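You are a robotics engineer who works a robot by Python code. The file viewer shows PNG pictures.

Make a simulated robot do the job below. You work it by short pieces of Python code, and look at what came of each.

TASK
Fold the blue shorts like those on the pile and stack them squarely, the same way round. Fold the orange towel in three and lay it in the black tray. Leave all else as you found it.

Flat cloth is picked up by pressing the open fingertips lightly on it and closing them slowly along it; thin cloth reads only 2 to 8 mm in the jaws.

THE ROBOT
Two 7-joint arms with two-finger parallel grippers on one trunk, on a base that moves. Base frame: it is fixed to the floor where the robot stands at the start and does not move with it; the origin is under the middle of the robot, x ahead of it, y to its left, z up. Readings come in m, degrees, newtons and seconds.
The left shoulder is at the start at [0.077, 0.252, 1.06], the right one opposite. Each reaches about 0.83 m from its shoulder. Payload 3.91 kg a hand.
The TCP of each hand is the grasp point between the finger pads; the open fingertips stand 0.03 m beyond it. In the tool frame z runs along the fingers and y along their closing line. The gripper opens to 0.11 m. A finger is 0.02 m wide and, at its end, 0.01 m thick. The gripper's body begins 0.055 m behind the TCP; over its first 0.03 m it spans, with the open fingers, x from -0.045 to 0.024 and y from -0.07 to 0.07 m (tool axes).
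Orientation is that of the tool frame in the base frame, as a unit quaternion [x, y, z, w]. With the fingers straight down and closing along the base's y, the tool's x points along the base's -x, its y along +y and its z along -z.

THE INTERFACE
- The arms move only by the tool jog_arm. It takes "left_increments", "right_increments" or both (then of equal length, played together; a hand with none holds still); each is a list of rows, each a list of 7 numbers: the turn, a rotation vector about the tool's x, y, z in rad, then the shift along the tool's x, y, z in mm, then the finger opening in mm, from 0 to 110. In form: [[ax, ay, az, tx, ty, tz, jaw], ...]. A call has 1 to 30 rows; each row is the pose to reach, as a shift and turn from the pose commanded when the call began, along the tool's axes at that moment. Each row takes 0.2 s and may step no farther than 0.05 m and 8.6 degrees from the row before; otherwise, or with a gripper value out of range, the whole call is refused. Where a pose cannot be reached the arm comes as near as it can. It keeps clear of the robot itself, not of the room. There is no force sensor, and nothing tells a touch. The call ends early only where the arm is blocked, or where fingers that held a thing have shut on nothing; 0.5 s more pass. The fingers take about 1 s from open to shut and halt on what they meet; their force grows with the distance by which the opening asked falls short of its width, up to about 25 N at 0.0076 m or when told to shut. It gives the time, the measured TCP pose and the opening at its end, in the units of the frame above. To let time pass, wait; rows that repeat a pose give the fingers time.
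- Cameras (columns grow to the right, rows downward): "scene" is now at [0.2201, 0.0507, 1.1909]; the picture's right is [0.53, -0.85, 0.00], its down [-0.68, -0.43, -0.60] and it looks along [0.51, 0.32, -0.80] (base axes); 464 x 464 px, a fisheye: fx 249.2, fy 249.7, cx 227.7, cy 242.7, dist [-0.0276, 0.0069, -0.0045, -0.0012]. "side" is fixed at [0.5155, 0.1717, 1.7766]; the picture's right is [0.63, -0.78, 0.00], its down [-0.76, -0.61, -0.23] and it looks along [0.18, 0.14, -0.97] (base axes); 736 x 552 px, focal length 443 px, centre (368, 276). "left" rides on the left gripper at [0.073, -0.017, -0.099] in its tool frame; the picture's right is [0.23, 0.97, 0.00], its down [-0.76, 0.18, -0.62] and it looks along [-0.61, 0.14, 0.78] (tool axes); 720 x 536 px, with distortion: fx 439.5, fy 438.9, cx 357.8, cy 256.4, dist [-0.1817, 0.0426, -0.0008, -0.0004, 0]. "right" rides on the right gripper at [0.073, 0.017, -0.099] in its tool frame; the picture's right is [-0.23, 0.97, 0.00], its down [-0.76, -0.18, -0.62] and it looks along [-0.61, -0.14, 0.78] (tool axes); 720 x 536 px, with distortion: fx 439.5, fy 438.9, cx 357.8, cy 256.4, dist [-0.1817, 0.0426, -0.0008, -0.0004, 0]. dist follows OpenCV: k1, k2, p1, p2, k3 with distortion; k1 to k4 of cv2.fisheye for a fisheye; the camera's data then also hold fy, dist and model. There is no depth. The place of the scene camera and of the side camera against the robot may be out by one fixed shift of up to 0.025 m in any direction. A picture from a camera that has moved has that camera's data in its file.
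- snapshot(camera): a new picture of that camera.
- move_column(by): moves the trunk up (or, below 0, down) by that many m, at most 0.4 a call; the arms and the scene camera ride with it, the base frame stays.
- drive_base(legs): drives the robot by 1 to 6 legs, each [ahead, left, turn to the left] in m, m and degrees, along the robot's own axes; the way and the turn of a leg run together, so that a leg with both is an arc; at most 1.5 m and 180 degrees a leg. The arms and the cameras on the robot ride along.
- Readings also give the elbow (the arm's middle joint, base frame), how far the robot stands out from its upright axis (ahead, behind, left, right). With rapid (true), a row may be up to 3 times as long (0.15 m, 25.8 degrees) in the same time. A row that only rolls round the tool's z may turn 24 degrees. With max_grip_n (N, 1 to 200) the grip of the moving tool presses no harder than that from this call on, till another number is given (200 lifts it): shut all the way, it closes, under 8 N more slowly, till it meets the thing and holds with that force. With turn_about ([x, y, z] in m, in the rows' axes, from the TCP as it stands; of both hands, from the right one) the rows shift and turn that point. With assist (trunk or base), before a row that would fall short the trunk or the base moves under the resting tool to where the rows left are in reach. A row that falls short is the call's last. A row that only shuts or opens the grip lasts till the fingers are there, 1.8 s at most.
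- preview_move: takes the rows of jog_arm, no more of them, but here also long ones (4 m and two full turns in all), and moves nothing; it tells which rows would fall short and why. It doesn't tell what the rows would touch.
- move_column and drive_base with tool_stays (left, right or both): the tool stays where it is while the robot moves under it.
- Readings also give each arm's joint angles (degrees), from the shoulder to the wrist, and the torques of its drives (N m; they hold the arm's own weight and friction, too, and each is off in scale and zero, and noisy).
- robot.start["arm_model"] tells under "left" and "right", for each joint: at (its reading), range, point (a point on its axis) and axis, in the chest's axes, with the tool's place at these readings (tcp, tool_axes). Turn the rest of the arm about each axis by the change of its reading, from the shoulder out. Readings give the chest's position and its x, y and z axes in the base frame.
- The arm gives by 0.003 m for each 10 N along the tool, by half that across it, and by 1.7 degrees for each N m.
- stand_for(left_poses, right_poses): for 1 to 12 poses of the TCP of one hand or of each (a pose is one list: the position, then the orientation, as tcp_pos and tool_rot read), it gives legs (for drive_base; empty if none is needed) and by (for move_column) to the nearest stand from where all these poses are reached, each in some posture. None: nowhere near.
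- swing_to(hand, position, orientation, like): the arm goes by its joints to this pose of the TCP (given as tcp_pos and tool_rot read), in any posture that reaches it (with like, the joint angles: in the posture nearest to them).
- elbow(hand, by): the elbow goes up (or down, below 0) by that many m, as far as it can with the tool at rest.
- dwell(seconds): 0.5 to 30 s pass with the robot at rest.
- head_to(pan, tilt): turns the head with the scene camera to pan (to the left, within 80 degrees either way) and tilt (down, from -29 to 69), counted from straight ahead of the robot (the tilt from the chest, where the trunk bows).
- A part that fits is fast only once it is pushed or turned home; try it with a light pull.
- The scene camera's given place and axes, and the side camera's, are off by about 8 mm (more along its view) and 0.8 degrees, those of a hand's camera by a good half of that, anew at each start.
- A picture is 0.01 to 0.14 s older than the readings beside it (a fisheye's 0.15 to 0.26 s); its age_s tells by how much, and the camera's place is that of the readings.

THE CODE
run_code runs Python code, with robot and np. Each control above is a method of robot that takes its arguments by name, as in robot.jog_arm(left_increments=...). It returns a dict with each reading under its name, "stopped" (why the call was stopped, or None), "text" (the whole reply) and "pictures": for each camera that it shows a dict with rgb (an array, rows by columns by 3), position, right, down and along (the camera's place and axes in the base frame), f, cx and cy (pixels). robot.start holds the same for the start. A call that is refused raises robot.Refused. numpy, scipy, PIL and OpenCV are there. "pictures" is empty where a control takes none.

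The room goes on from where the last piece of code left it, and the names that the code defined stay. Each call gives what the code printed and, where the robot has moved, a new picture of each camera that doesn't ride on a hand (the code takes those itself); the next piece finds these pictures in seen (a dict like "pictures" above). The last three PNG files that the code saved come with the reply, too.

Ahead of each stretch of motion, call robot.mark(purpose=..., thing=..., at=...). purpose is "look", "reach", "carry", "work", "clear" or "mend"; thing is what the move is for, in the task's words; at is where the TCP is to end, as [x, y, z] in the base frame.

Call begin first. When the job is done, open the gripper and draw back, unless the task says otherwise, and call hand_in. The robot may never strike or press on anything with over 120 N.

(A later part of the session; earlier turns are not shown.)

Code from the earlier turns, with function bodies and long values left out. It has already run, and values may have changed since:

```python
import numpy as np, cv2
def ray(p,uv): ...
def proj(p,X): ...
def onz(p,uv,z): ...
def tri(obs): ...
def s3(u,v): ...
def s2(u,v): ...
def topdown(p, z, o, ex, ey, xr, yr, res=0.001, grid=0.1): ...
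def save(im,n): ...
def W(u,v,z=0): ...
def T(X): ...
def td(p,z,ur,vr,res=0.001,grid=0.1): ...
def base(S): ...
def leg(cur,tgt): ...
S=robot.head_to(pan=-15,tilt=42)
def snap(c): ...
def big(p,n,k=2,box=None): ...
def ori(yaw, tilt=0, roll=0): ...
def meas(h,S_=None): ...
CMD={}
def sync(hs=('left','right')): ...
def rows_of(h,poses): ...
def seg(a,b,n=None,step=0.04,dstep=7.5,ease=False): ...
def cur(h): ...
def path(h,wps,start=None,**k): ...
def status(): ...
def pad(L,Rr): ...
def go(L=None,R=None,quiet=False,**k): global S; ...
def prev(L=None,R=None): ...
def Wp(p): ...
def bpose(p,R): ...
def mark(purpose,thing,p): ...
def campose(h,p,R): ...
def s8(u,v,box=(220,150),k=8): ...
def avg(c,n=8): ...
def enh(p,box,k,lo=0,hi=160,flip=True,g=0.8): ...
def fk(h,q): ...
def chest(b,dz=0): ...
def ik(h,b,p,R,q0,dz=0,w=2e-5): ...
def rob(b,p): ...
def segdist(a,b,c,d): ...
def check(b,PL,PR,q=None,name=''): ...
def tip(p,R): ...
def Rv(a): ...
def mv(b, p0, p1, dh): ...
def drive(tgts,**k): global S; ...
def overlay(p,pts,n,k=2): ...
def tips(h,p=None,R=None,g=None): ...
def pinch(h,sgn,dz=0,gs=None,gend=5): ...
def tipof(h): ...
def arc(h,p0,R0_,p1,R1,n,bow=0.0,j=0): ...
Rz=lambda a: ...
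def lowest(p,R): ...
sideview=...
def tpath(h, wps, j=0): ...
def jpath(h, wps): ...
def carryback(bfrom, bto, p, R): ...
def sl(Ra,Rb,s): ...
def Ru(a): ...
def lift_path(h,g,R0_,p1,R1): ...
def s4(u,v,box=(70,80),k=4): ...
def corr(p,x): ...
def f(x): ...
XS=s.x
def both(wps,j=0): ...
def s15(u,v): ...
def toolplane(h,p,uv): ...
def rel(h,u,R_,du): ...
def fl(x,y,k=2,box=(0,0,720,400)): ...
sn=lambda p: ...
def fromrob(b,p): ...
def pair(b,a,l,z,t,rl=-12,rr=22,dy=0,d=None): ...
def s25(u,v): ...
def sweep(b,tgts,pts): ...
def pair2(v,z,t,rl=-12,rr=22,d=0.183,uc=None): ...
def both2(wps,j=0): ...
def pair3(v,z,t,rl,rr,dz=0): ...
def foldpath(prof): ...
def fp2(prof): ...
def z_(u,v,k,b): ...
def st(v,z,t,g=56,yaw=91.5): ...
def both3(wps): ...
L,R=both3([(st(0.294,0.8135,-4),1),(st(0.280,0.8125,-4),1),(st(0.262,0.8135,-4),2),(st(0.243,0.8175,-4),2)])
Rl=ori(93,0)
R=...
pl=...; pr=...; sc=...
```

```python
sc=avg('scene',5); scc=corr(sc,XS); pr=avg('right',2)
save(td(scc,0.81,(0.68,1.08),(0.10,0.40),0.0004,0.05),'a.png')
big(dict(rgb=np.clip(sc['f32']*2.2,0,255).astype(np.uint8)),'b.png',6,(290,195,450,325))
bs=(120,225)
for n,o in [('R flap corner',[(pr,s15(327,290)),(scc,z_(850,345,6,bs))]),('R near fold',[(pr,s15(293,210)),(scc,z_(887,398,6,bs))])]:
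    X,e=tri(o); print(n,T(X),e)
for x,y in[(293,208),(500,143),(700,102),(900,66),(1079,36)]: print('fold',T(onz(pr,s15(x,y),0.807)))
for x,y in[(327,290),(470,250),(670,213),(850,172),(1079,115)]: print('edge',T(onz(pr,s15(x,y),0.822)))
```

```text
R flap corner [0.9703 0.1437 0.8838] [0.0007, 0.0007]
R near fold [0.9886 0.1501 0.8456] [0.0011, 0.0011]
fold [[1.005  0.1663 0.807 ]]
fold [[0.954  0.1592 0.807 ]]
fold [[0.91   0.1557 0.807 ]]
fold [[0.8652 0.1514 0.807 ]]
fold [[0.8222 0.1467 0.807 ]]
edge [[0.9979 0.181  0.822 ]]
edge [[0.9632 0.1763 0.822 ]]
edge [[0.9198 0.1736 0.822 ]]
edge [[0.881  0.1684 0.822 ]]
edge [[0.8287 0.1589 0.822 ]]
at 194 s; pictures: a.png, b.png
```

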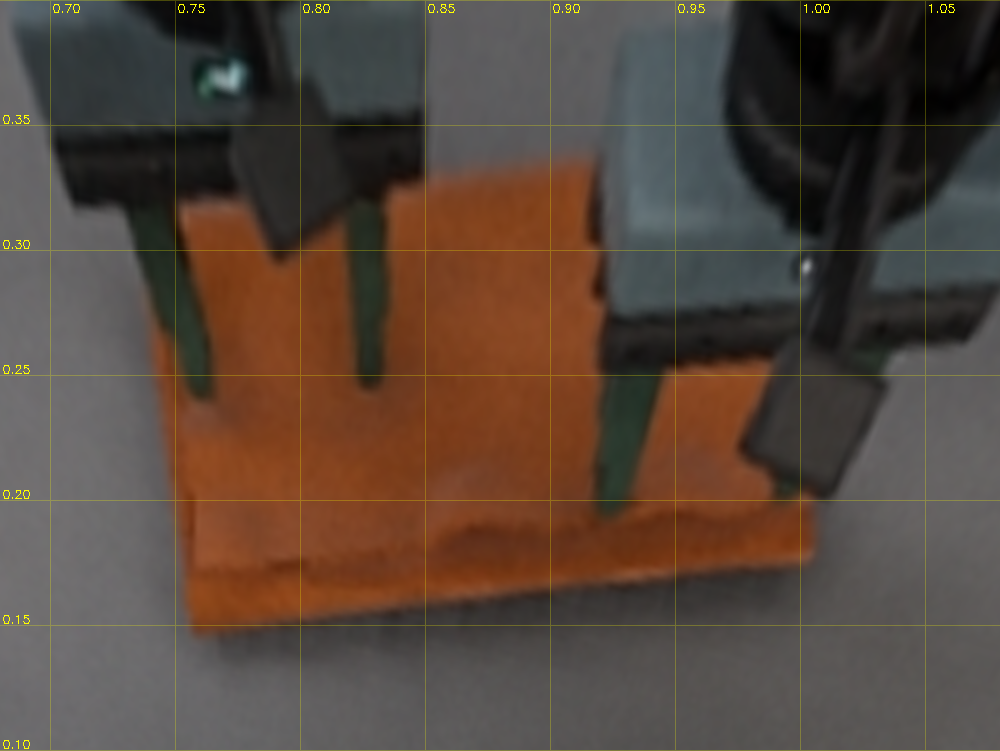

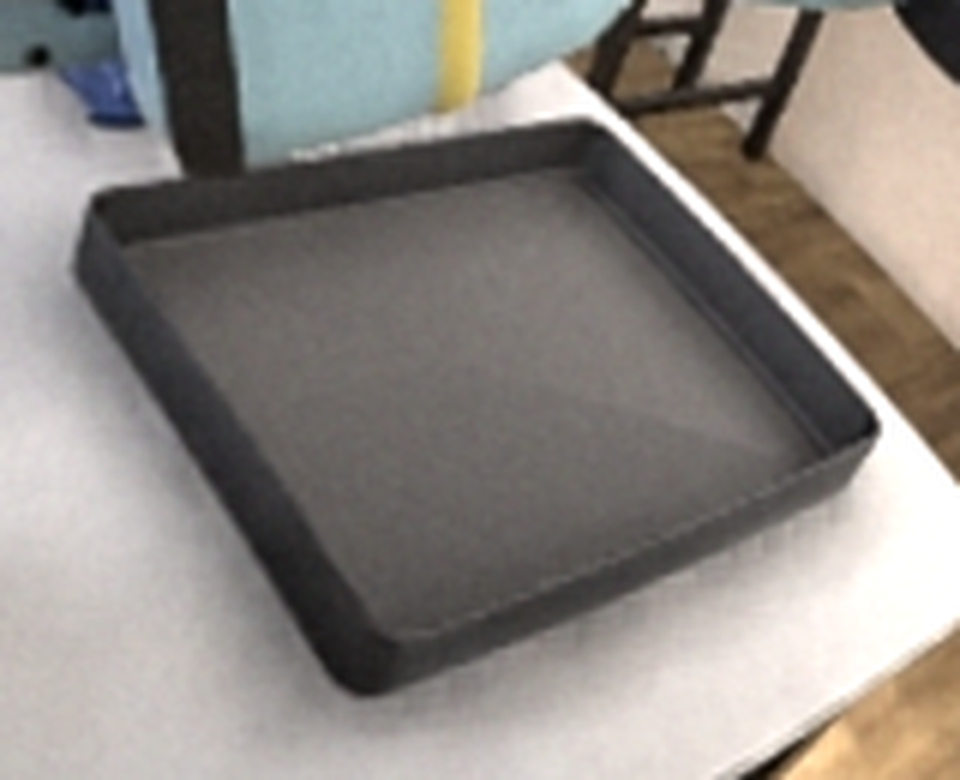

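```python
AN=6.2
ex2=np.array([np.cos(np.radians(AN)),np.sin(np.radians(AN)),0]); ey2=np.array([-ex2[1],ex2[0],0])
NL=np.array([0.752,0.1395,0])   # left end of near fold
def Rg(t,a=AN): return Rz(a)@Ru(t)@ori(0,0)
def farpad(P,t,g,a=AN):
    # tip centre for far pad edge at P
    R_=Rg(t,a); return np.array(P)-R_[:,1]*g/2000,R_
FL=NL+ex2*0.044+ey2*0.045+[0,0,0.805]; FR=NL+ex2*0.210+ey2*0.045+[0,0,0.805]
print(FL,FR)
pL,RLg=farpad(FL+[0,0,0.028],8,56); pR,RRg=farpad(FR+[0,0,0.028],8,56)
mark('reach','orange towel',tip(pL-[0,0,0.028],RLg))
l0=tipof('left'); r0=tipof('right')
L=jpath('left',[(l0+[0,0,0.016],CMD['left'][1],56,1),(l0+[-0.004,-0.008,0.036],sl(CMD['left'][1],RLg,0.085),56,1),((l0+pL)/2*[1,1,0]+[-0.008,0,0.852],sl(CMD['left'][1],RLg,0.54),56,5),(pL,RLg,56,5)])
R=jpath('right',[(r0+[0,0,0.012],CMD['right'][1],56,1),(r0+[0.004,0,0.024],sl(CMD['right'][1],RRg,0.085),56,1),((r0+pR)/2*[1,1,0]+[0.012,0,0.854],sl(CMD['right'][1],RRg,0.54),56,5),(pR,RRg,56,5)])
r=prev(L,R)
if 'every row' in r['text'] and go(L,R):
    pl=avg('left',2); pr=avg('right',2)
    a,_=farpad(FL,8,56); c,_=farpad(FR,8,56)
    overlay(pl,tips('left',tip(a,RLg),RLg,0.056),'a.png'); overlay(pr,tips('right',tip(c,RRg),RRg,0.056),'b.png')
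```

```text
[0.7909 0.189  0.805 ] [0.9559 0.2069 0.805 ]
every row is in reach
t 197.7 stopped None base [ 0.8258 -0.3532 90.6   ] trunk [-0.325, 0.189]
left [0.794  0.1571 0.8582] err [-0.3 -0.2 -0.6] 0.2 gap 0.0563 q [123.6, 17.2, -94.4, 97.9, 82.7, -85.5, -3.2] elb [0.5004 0.0489 1.068 ]
right [0.9593 0.1759 0.8587] err [-0.   0.7 -0.1] 0.2 gap 0.0562 q [145.8, 28.5, -123.4, 104.7, -81.6, 61.2, -25.7] elb [1.2114 0.0132 1.169 ]
at 198 s; pictures: scene, side, a.png, b.png
```

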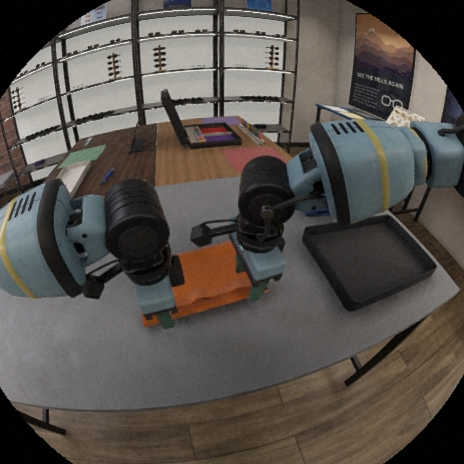

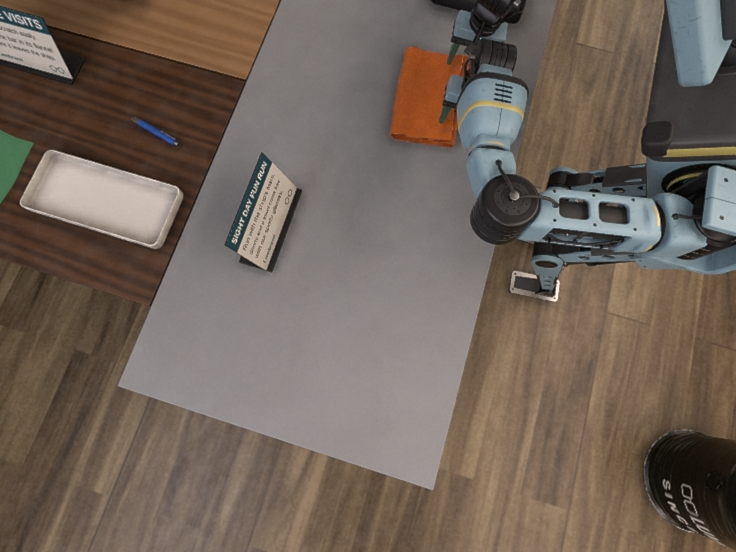

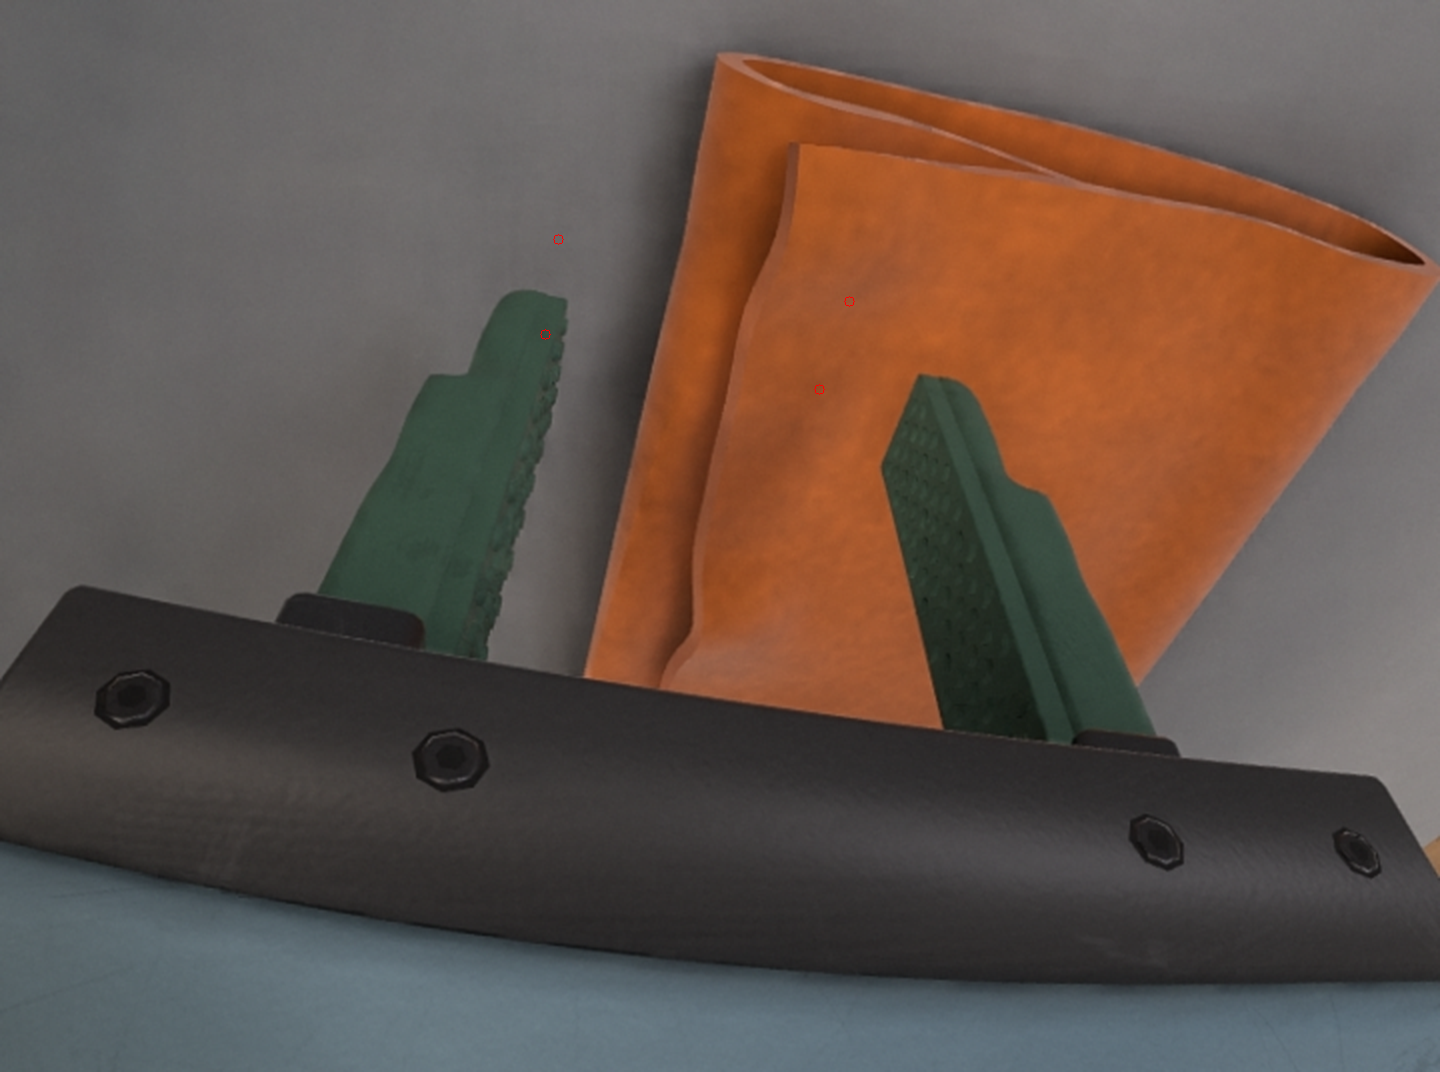

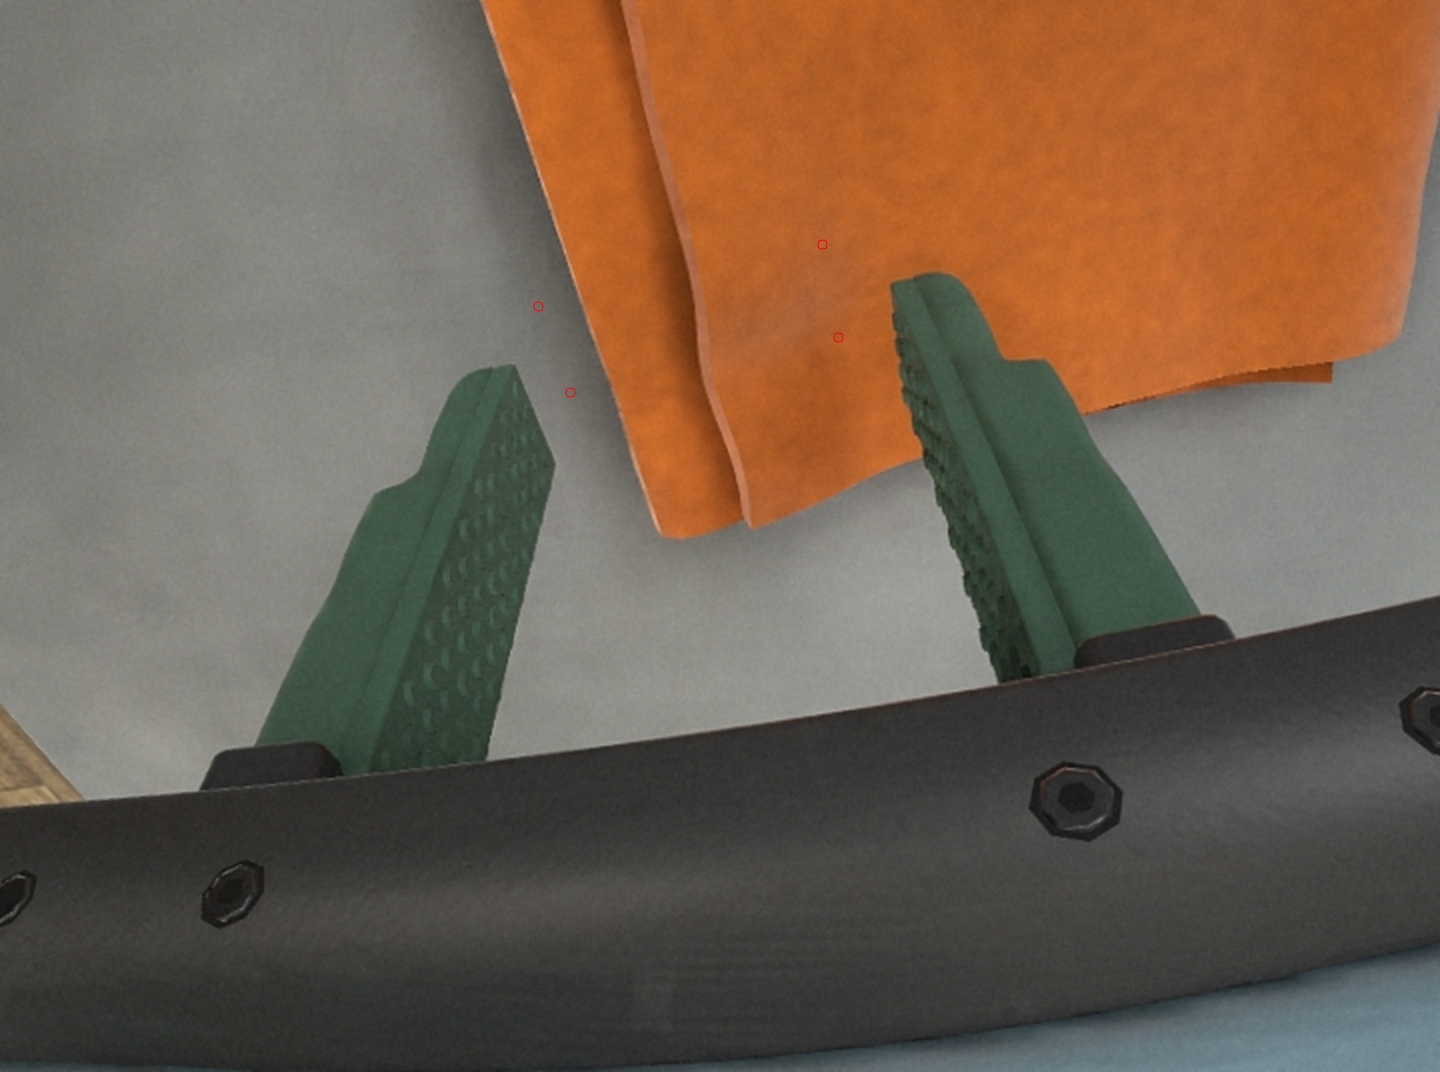

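```python
def rel(X): X=np.array(X).ravel()-NL; return np.round([X@ex2,X@ey2],4)
print('L nose',[rel(T(onz(pl,s2(*a),0.807))) for a in[(718,55),(680,250),(640,420),(585,675)]])
print('L edge',[rel(T(onz(pl,s2(*a),0.820))) for a in[(790,145),(745,310),(715,440),(693,600)]])
print('L far',[rel(T(onz(pl,s2(*a),0.815))) for a in[(1438,280),(1290,475),(1140,682)]])
print('R nose',[rel(T(onz(pr,s2(*a),0.807))) for a in[(482,2),(560,235),(610,385),(662,535)]])
print('R edge',[rel(T(onz(pr,s2(*a),0.820))) for a in[(622,2),(680,235),(700,365),(748,527)]])
print('R far',[rel(T(onz(pr,s2(*a),0.815))) for a in[(1438,120),(1400,340)]])
print('tray');
for x,y in[(95,192),(598,120),(880,430),(400,635)]: print(T(onz(scc,z_(x,y,6,(290,195)),0.841)))
for x,y in[(125,245),(578,168)]: print('floor',T(onz(scc,z_(x,y,6,(290,195)),0.801)))
```

```text
L nose [array([-0.0053,  0.0094]), array([0.0285, 0.0103]), array([0.0652, 0.0098]), array([0.1439, 0.0091])]
L edge [array([0.0034, 0.0209]), array([0.0321, 0.021 ]), array([0.0592, 0.022 ]), array([0.1015, 0.0269])]
L far [array([-0.0037,  0.1747]), array([0.0524, 0.1693]), array([0.1308, 0.1706])]
R nose [array([ 0.144 , -0.0006]), array([ 0.1843, -0.0007]), array([ 0.2158, -0.001 ]), array([ 0.2548, -0.0011])]
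R edge [array([0.1489, 0.0202]), array([0.1858, 0.0195]), array([0.21 , 0.017]), array([0.2486, 0.0177])]
R far [array([0.1988, 0.1737]), array([0.2504, 0.1763])]
tray
[[1.157  0.3165 0.841 ]]
[[1.4828 0.3148 0.841 ]]
[[1.4731 0.0792 0.841 ]]
[[1.1536 0.0795 0.841 ]]
floor [[1.1865 0.3243 0.801 ]]
floor [[1.4964 0.3237 0.801 ]]
at 198 s; pictures: none, as the robot has not moved
```

```python
FL=NL+ex2*0.042+ey2*0.051+[0,0,0.805]; FR=NL+ex2*0.209+ey2*0.049+[0,0,0.805]
def fr(P,t,g,j=None,a=AN):
    c,R_=farpad(P,t,g,a); return (tip(c,R_),R_,float(g if j is None else j))
mark('reach','orange towel',fr(FL,7.5,56)[0])
L=[fr(FL+[0,0,dz],7.5,56) for dz in(0.018,0.008,0.002,0)]; R=[fr(FR+[0,0,dz],7.5,56) for dz in(0.018,0.008,0.002,0)]
go(L,R)
pl=snap('left'); pr=snap('right'); big(pl,'a.png',1.5); big(pr,'b.png',1.5)
```

```text
t 198.9 stopped None base [ 0.8258 -0.3532 90.6   ] trunk [-0.325, 0.189]
left [0.7915 0.1628 0.8319] err [-0.1 -0.4  0.8] 0.4 gap 0.0563 q [121.8, 16.9, -96.7, 96.1, 81.0, -82.9, -4.2] elb [0.5013 0.0485 1.0559]
right [0.9576 0.1794 0.8323] err [-0.3  0.1  1.2] 0.2 gap 0.0562 q [142.7, 27.2, -124.3, 103.1, -83.9, 59.4, -25.1] elb [1.205  0.0211 1.154 ]
at 199 s; pictures: scene, side, a.png, b.png
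```

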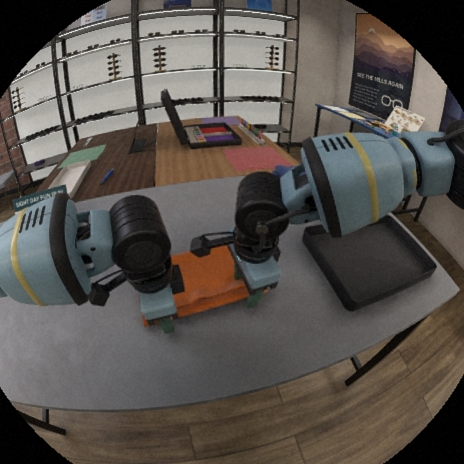

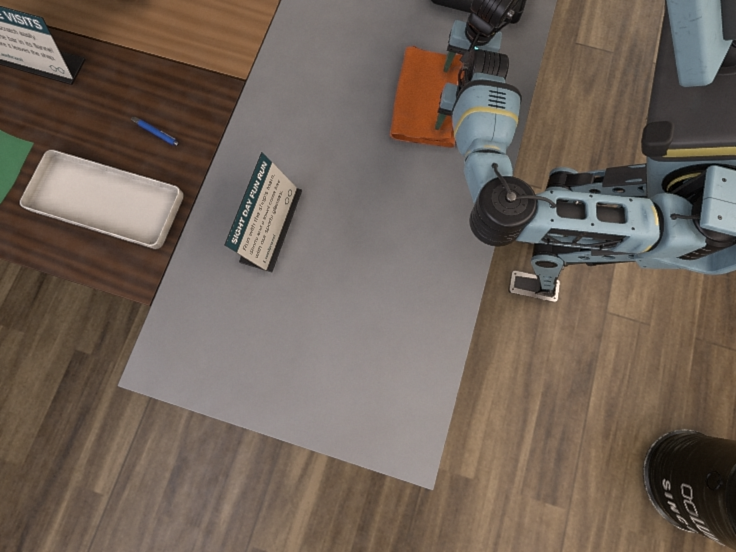

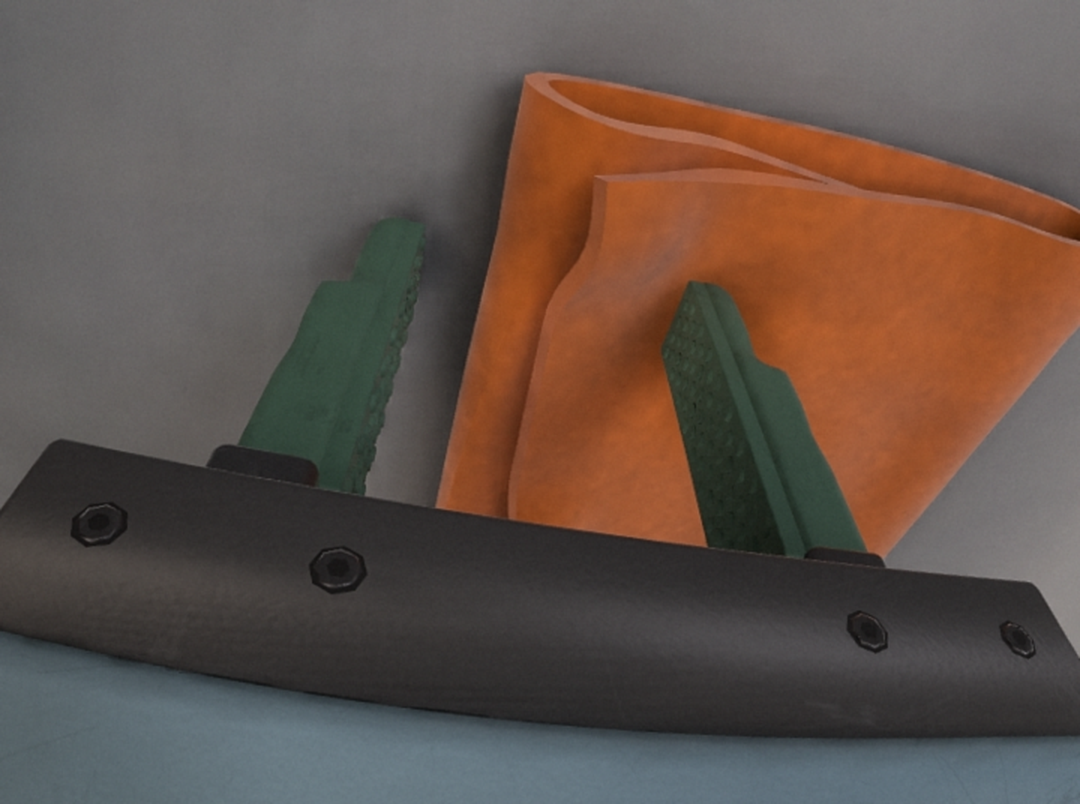

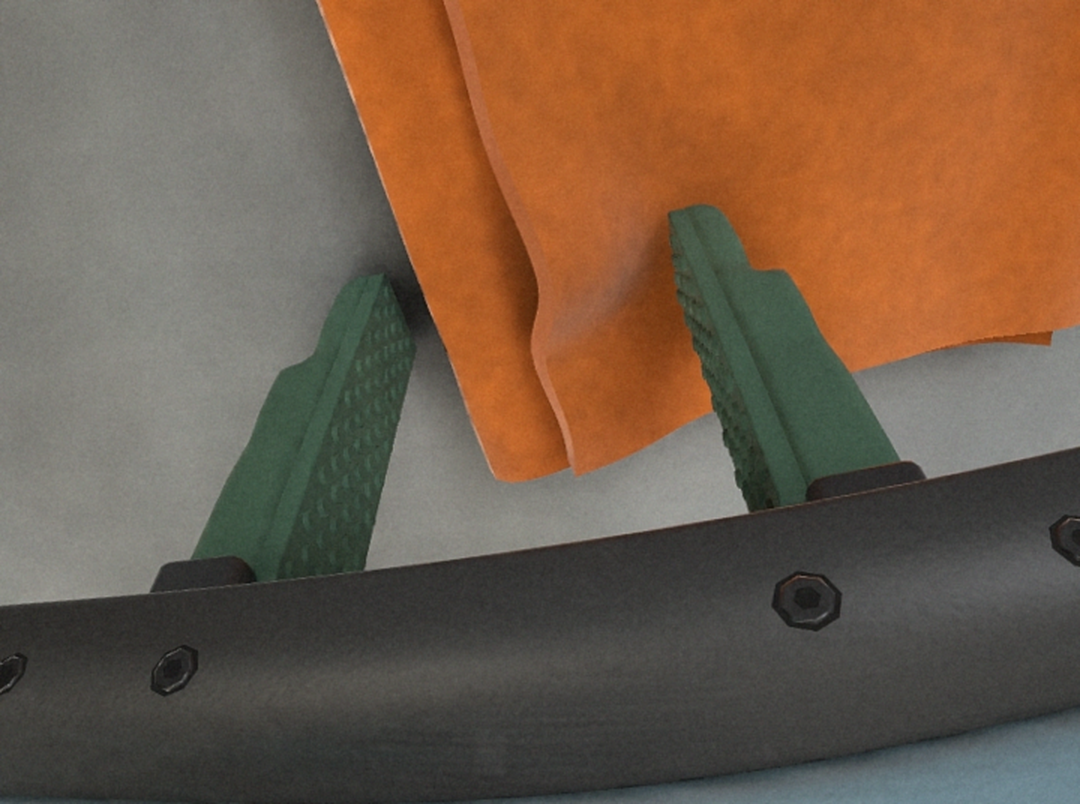

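```python
seq=[(50,8.2,50),(44,9.2,44),(38,10.4,38),(32,12,32),(26,14.3,26),(21,17,20),(17,19.5,14),(14,21,0),(13,21,0),(13,21,0)]
L=[fr(FL+[0,0,-0.0005],t,g,j) for g,t,j in seq]; R=[fr(FR+[0,0,-0.0003],t,g,j) for g,t,j in seq]
r=prev(L,R)
if 'every row' in r['text']:
    go(L,R)
    pl=snap('left'); pr=snap('right'); big(pl,'a.png',1.5); big(pr,'b.png',1.5)
    sc=avg('scene',3); big(sc,'c.png',6,(120,235,285,345))
```

```text
every row is in reach
t 201.0 stopped None base [ 0.8258 -0.3532 90.6   ] trunk [-0.325, 0.189]
left [0.7906 0.1767 0.8313] err [ 0.5 -1.3  1.1] 0.0 gap 0.0126 q [122.9, 17.2, -100.1, 101.7, 67.4, -81.0, 3.7] elb [0.5003 0.0489 1.0611]
right [0.9556 0.194  0.8314] err [-0.7 -0.1  1. ] 0.3 gap 0.0102 q [142.4, 29.0, -124.9, 109.2, -103.3, 55.2, -11.4] elb [1.2142 0.0175 1.1509]
at 201 s; pictures: scene, side, a.png, b.png, c.png
```

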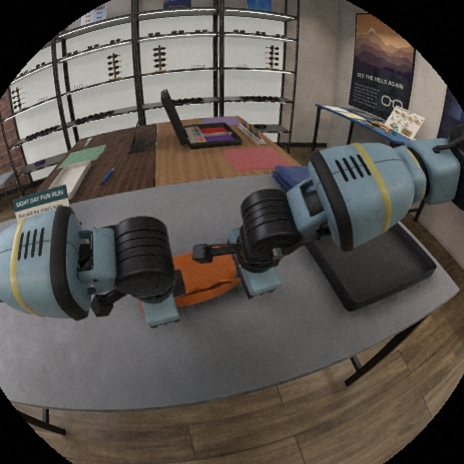

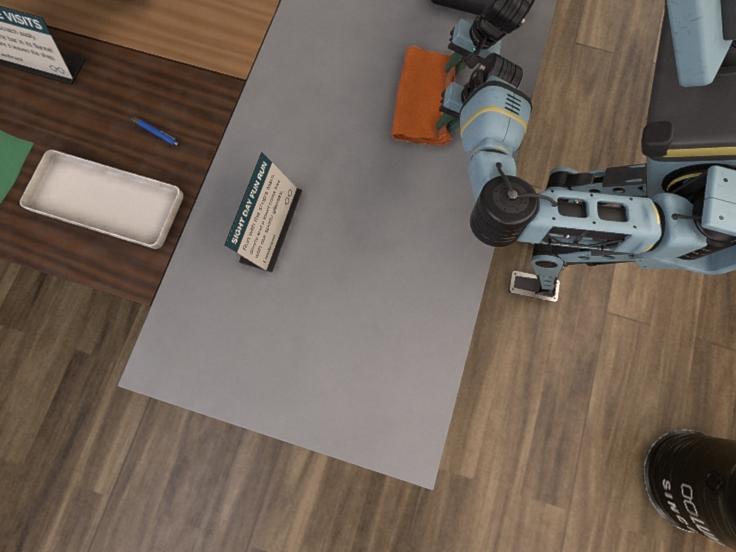

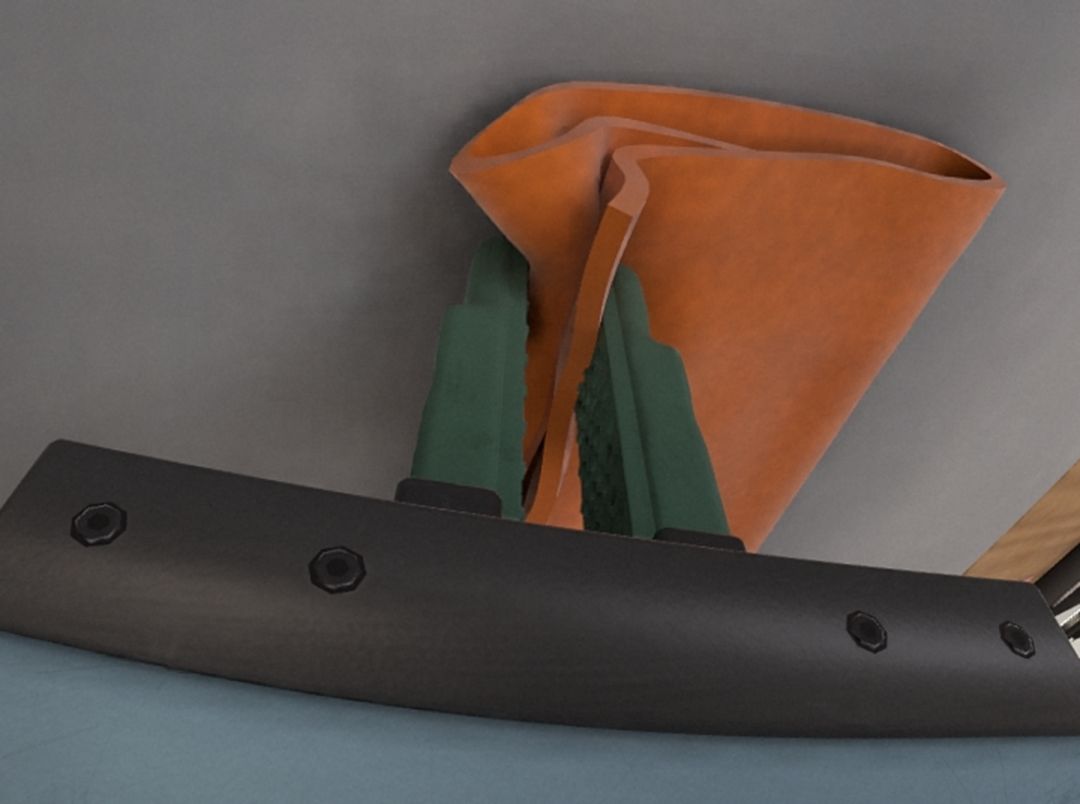

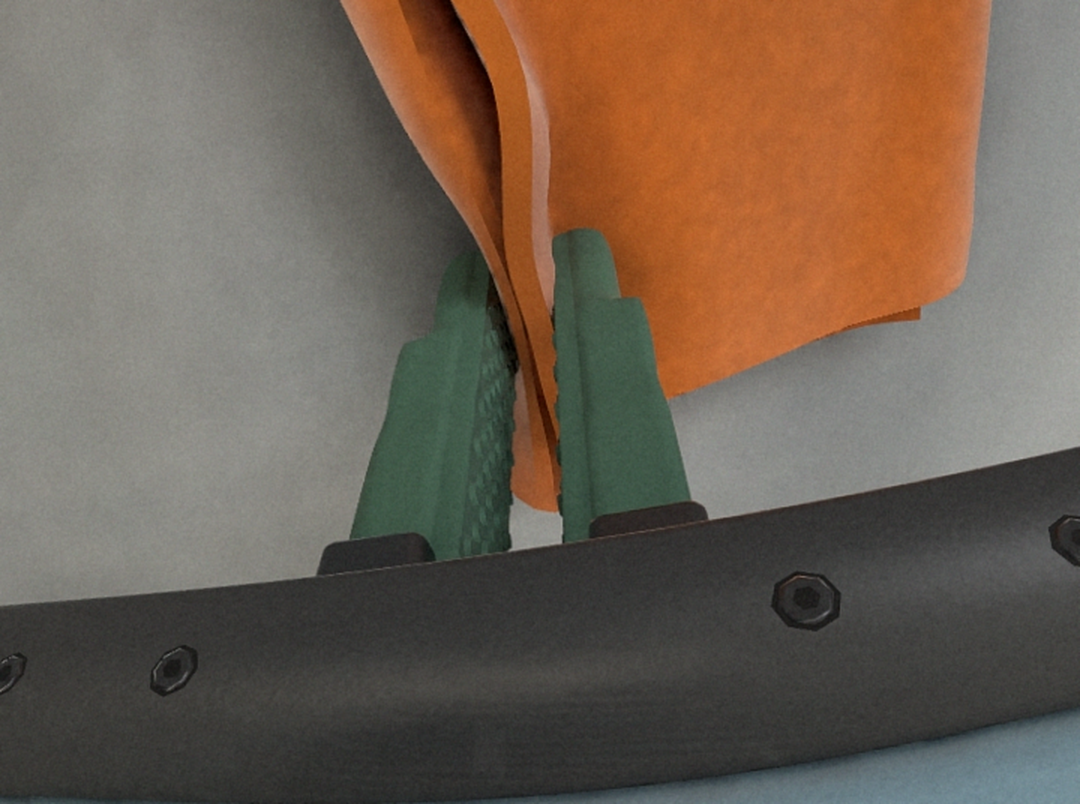

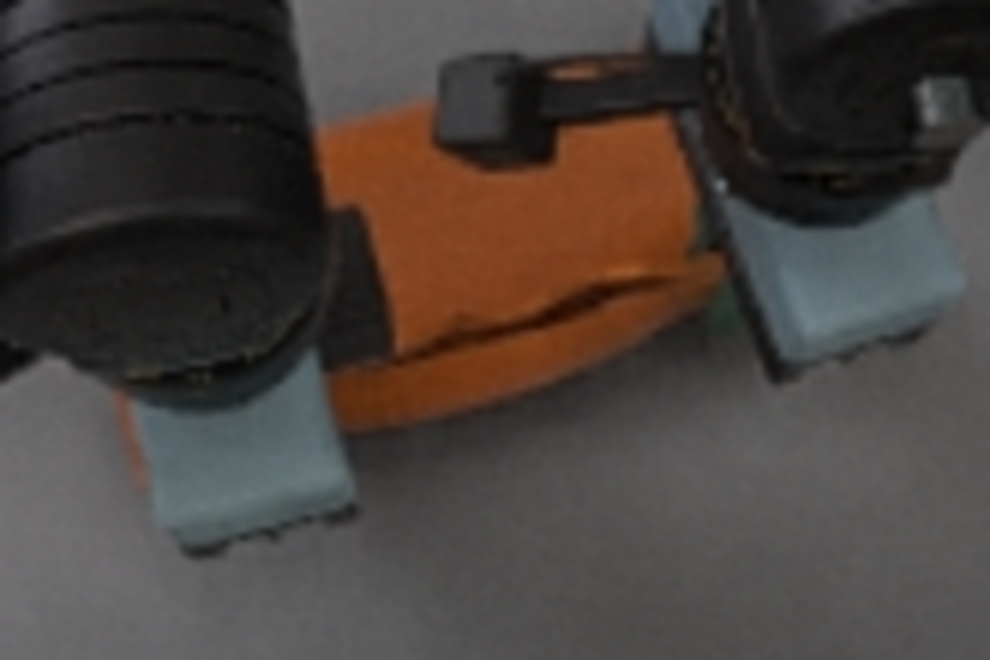

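```python
l0=tipof('left').copy(); r0=tipof('right').copy(); M0=(l0+r0)/2; HD=np.linalg.norm((r0-l0)[:2])/2
a0=np.degrees(np.arctan2(*(r0-l0)[1::-1])); print(M0,HD,a0)
def pk(u,v,z,t,a,j=0):
    e=np.array([np.cos(np.radians(a)),np.sin(np.radians(a)),0]); R_=Rg(t,a); m=np.array([u,v,z])
    return (tip(m-e*HD,R_),R_,j),(tip(m+e*HD,R_),R_,j)
def run(ps): return [p[0] for p in ps],[p[1] for p in ps]
mark('carry','orange towel',[1.312+HD,0.147,0.836])
u0,v0=M0[:2]
ps=[pk(u0,v0+dv,z,t,a) for dv,z,t,a in [(0.001,0.812,21,a0),(0.005,0.830,20,a0),(0.014,0.855,18,5.5),(0.026,0.882,16,4.6),(0.038,0.910,14,3.5),(0.046,0.938,12,2.3),(0.050,0.964,10,1.1),(0.051,0.984,9,0.3),(0.051,0.993,8,0)]]
L,R=run(ps); r=prev(L,R)
if 'every row' in r['text'] and go(L,R):
    pl=snap('left'); pr=snap('right'); big(pl,'a.png',1.5); big(pr,'b.png',1.5)
    sc=avg('scene',3); big(sc,'c.png',3,(60,100,360,345))
```

```text
[0.872  0.1967 0.8023] 0.08350598780925836 5.513855802164761
every row is in reach
t 204.0 stopped None base [ 0.8258 -0.3532 90.6   ] trunk [-0.325, 0.189]
left [0.7888 0.2443 1.0229] err [0.2 0.8 0.2] 0.4 gap 0.0118 q [137.4, 10.0, -87.3, 69.4, 94.9, -96.2, -30.7] elb [0.5421 0.0429 1.151 ]
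right [0.9552 0.2441 1.023 ] err [-0.3  0.6  0.3] 0.2 gap 0.0098 q [153.1, 23.0, -112.3, 80.5, -67.1, 81.7, -38.0] elb [1.1792 0.0056 1.215 ]
at 205 s; pictures: scene, side, a.png, b.png, c.png
```

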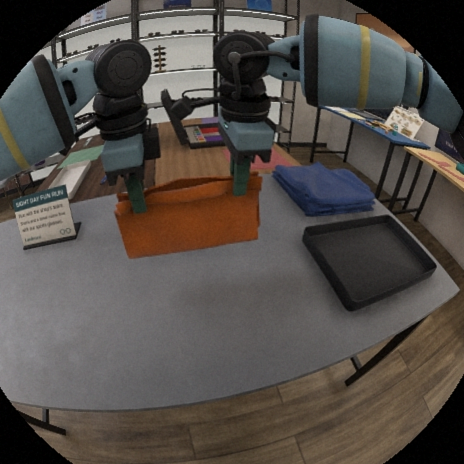

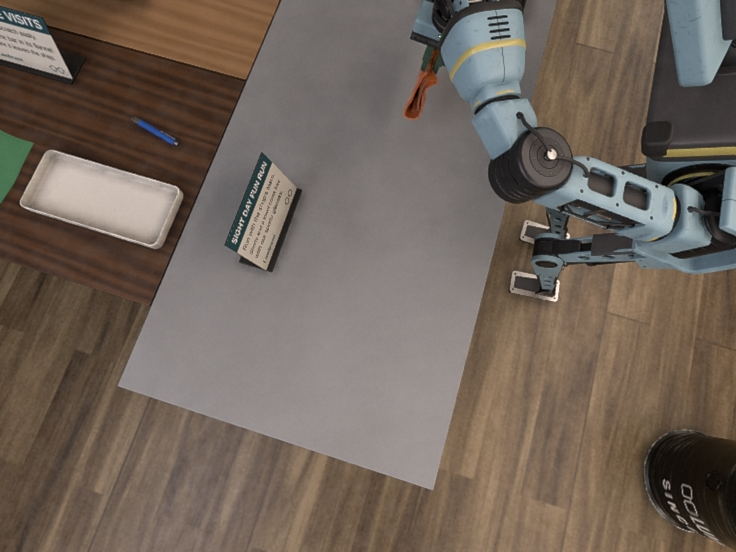

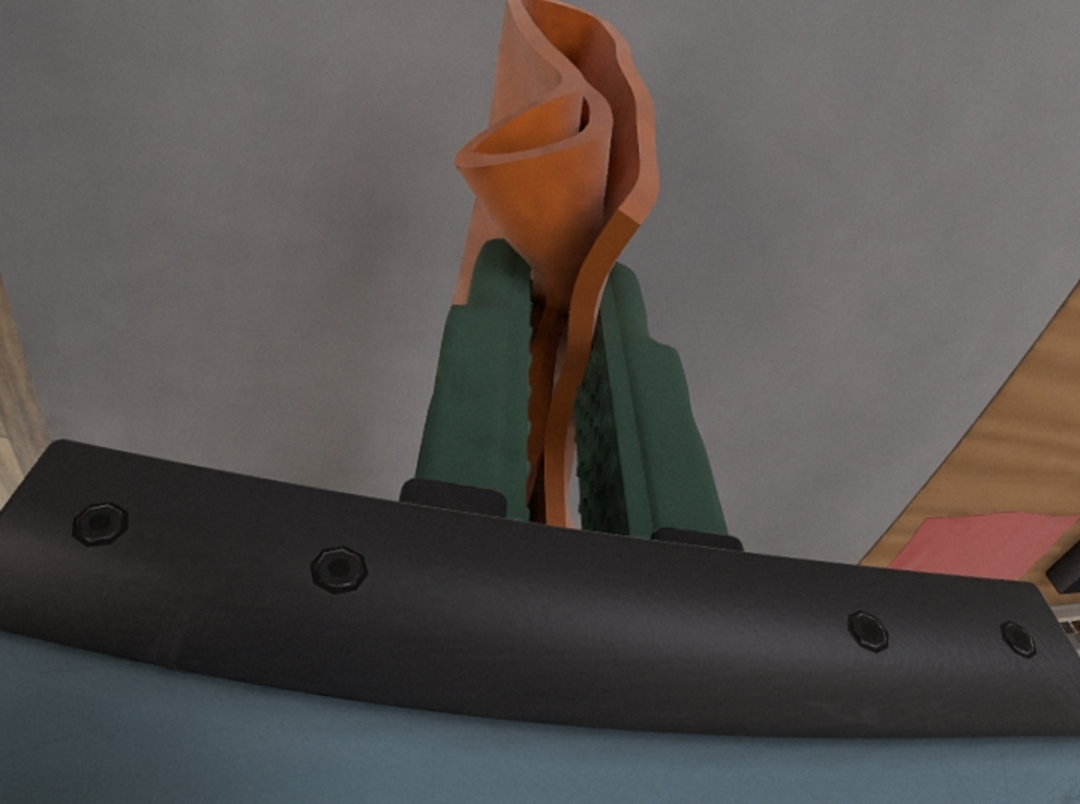

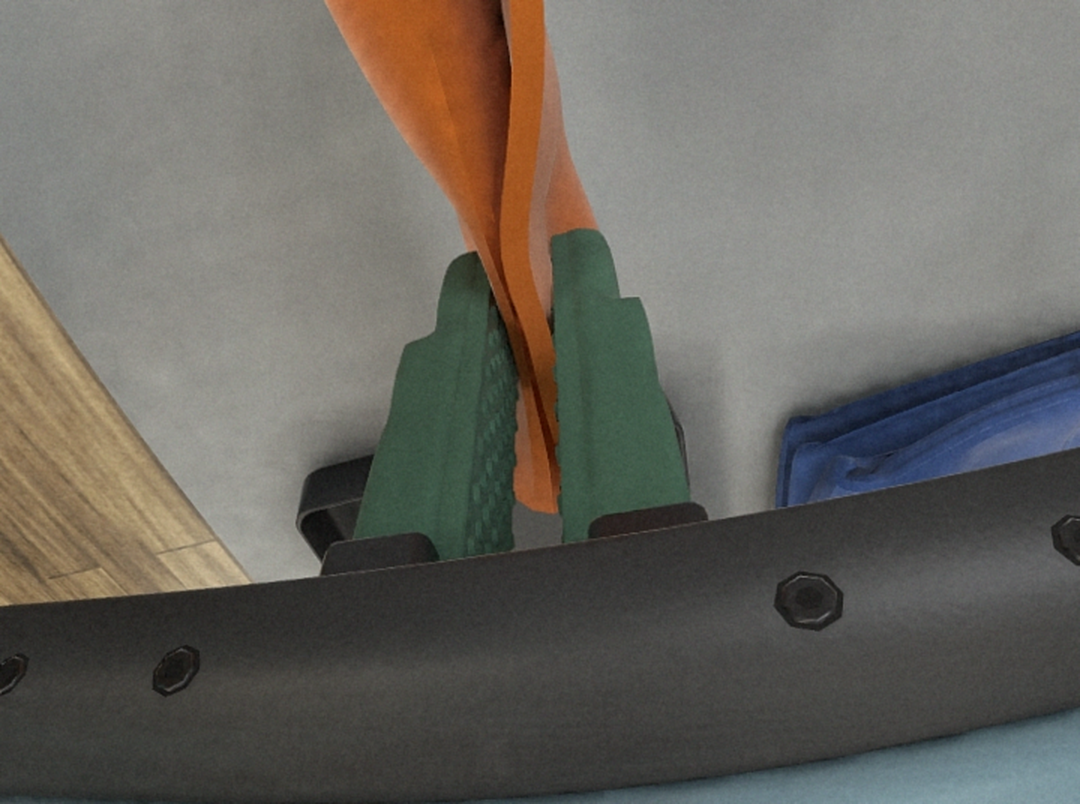

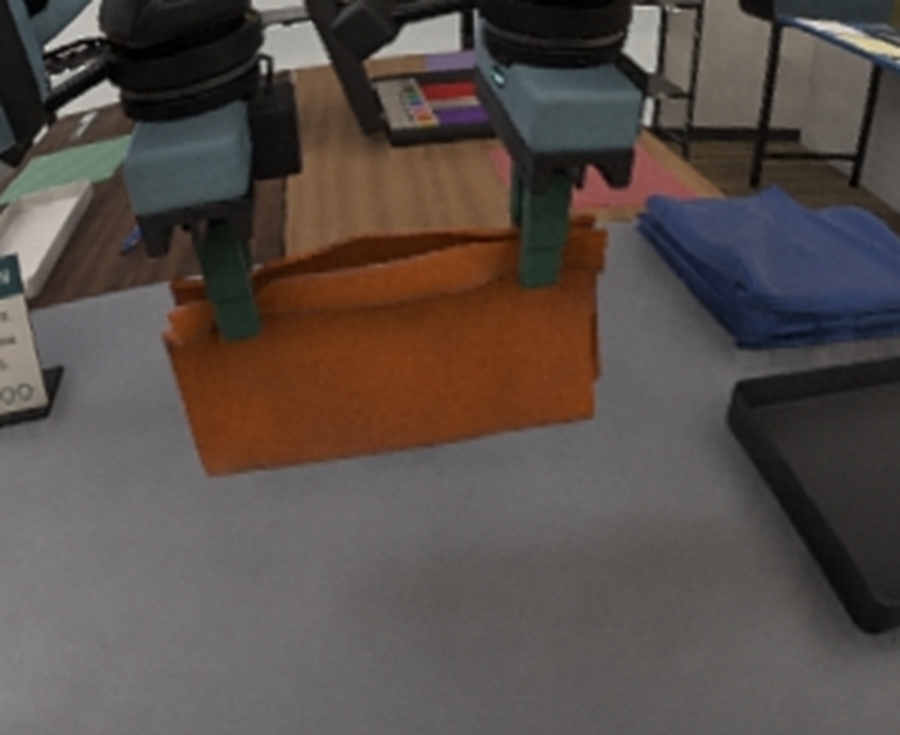

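```python
scc=corr(sc,XS)
def onv(p,uv,v):
    o=T(p['position']).ravel(); d=T(p['position']+ray(p,uv)[0]).ravel()-o; return o+d*(v-o[1])/d[1]
bot=[onv(scc,z_(x,y,3,(60,100)),0.25) for x,y in[(210,475),(594,416)]]; print(np.round(bot,3))
print([np.round(onv(scc,z_(x,y,3,(60,100)),0.243),3) for x,y in[(240,338),(540,286)]])
if min(b_[2] for b_ in bot)>0.855:
    b=base(S); drive([[b[0]+0.440,b[1],b[2]]])
    print(tipof('left'),tipof('right'))
    pl=avg('left',2); pr=avg('right',2); big(pl,'a.png',1.5); big(pr,'b.png',1.5)
    sc=avg('scene',4); big(dict(rgb=np.clip(sc['f32']*1.6,0,255).astype(np.uint8)),'c.png',4,(70,140,330,350))
```

```text
[[0.75  0.25  0.889]
 [1.001 0.25  0.887]]
[array([0.792, 0.243, 0.988]), array([0.957, 0.243, 0.995])]
t 209.4 stopped None base [ 1.272  -0.3531 90.7   ] trunk [-0.325, 0.189]
left [1.2324 0.2435 1.0219] err [0. 0. 0.] 0.0 gap 0.0118 q [137.3, 10.0, -87.2, 69.5, 94.9, -96.2, -30.7] elb [0.986  0.0423 1.15  ]
right [1.3989 0.2432 1.0227] err [0. 0. 0.] 0.0 gap 0.0098 q [153.1, 23.0, -112.3, 80.5, -67.1, 81.7, -38.0] elb [1.623  0.005  1.2151]
[1.2323 0.2477 0.9922] [1.399  0.2473 0.993 ]
at 210 s; pictures: scene, side, a.png, b.png, c.png
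```

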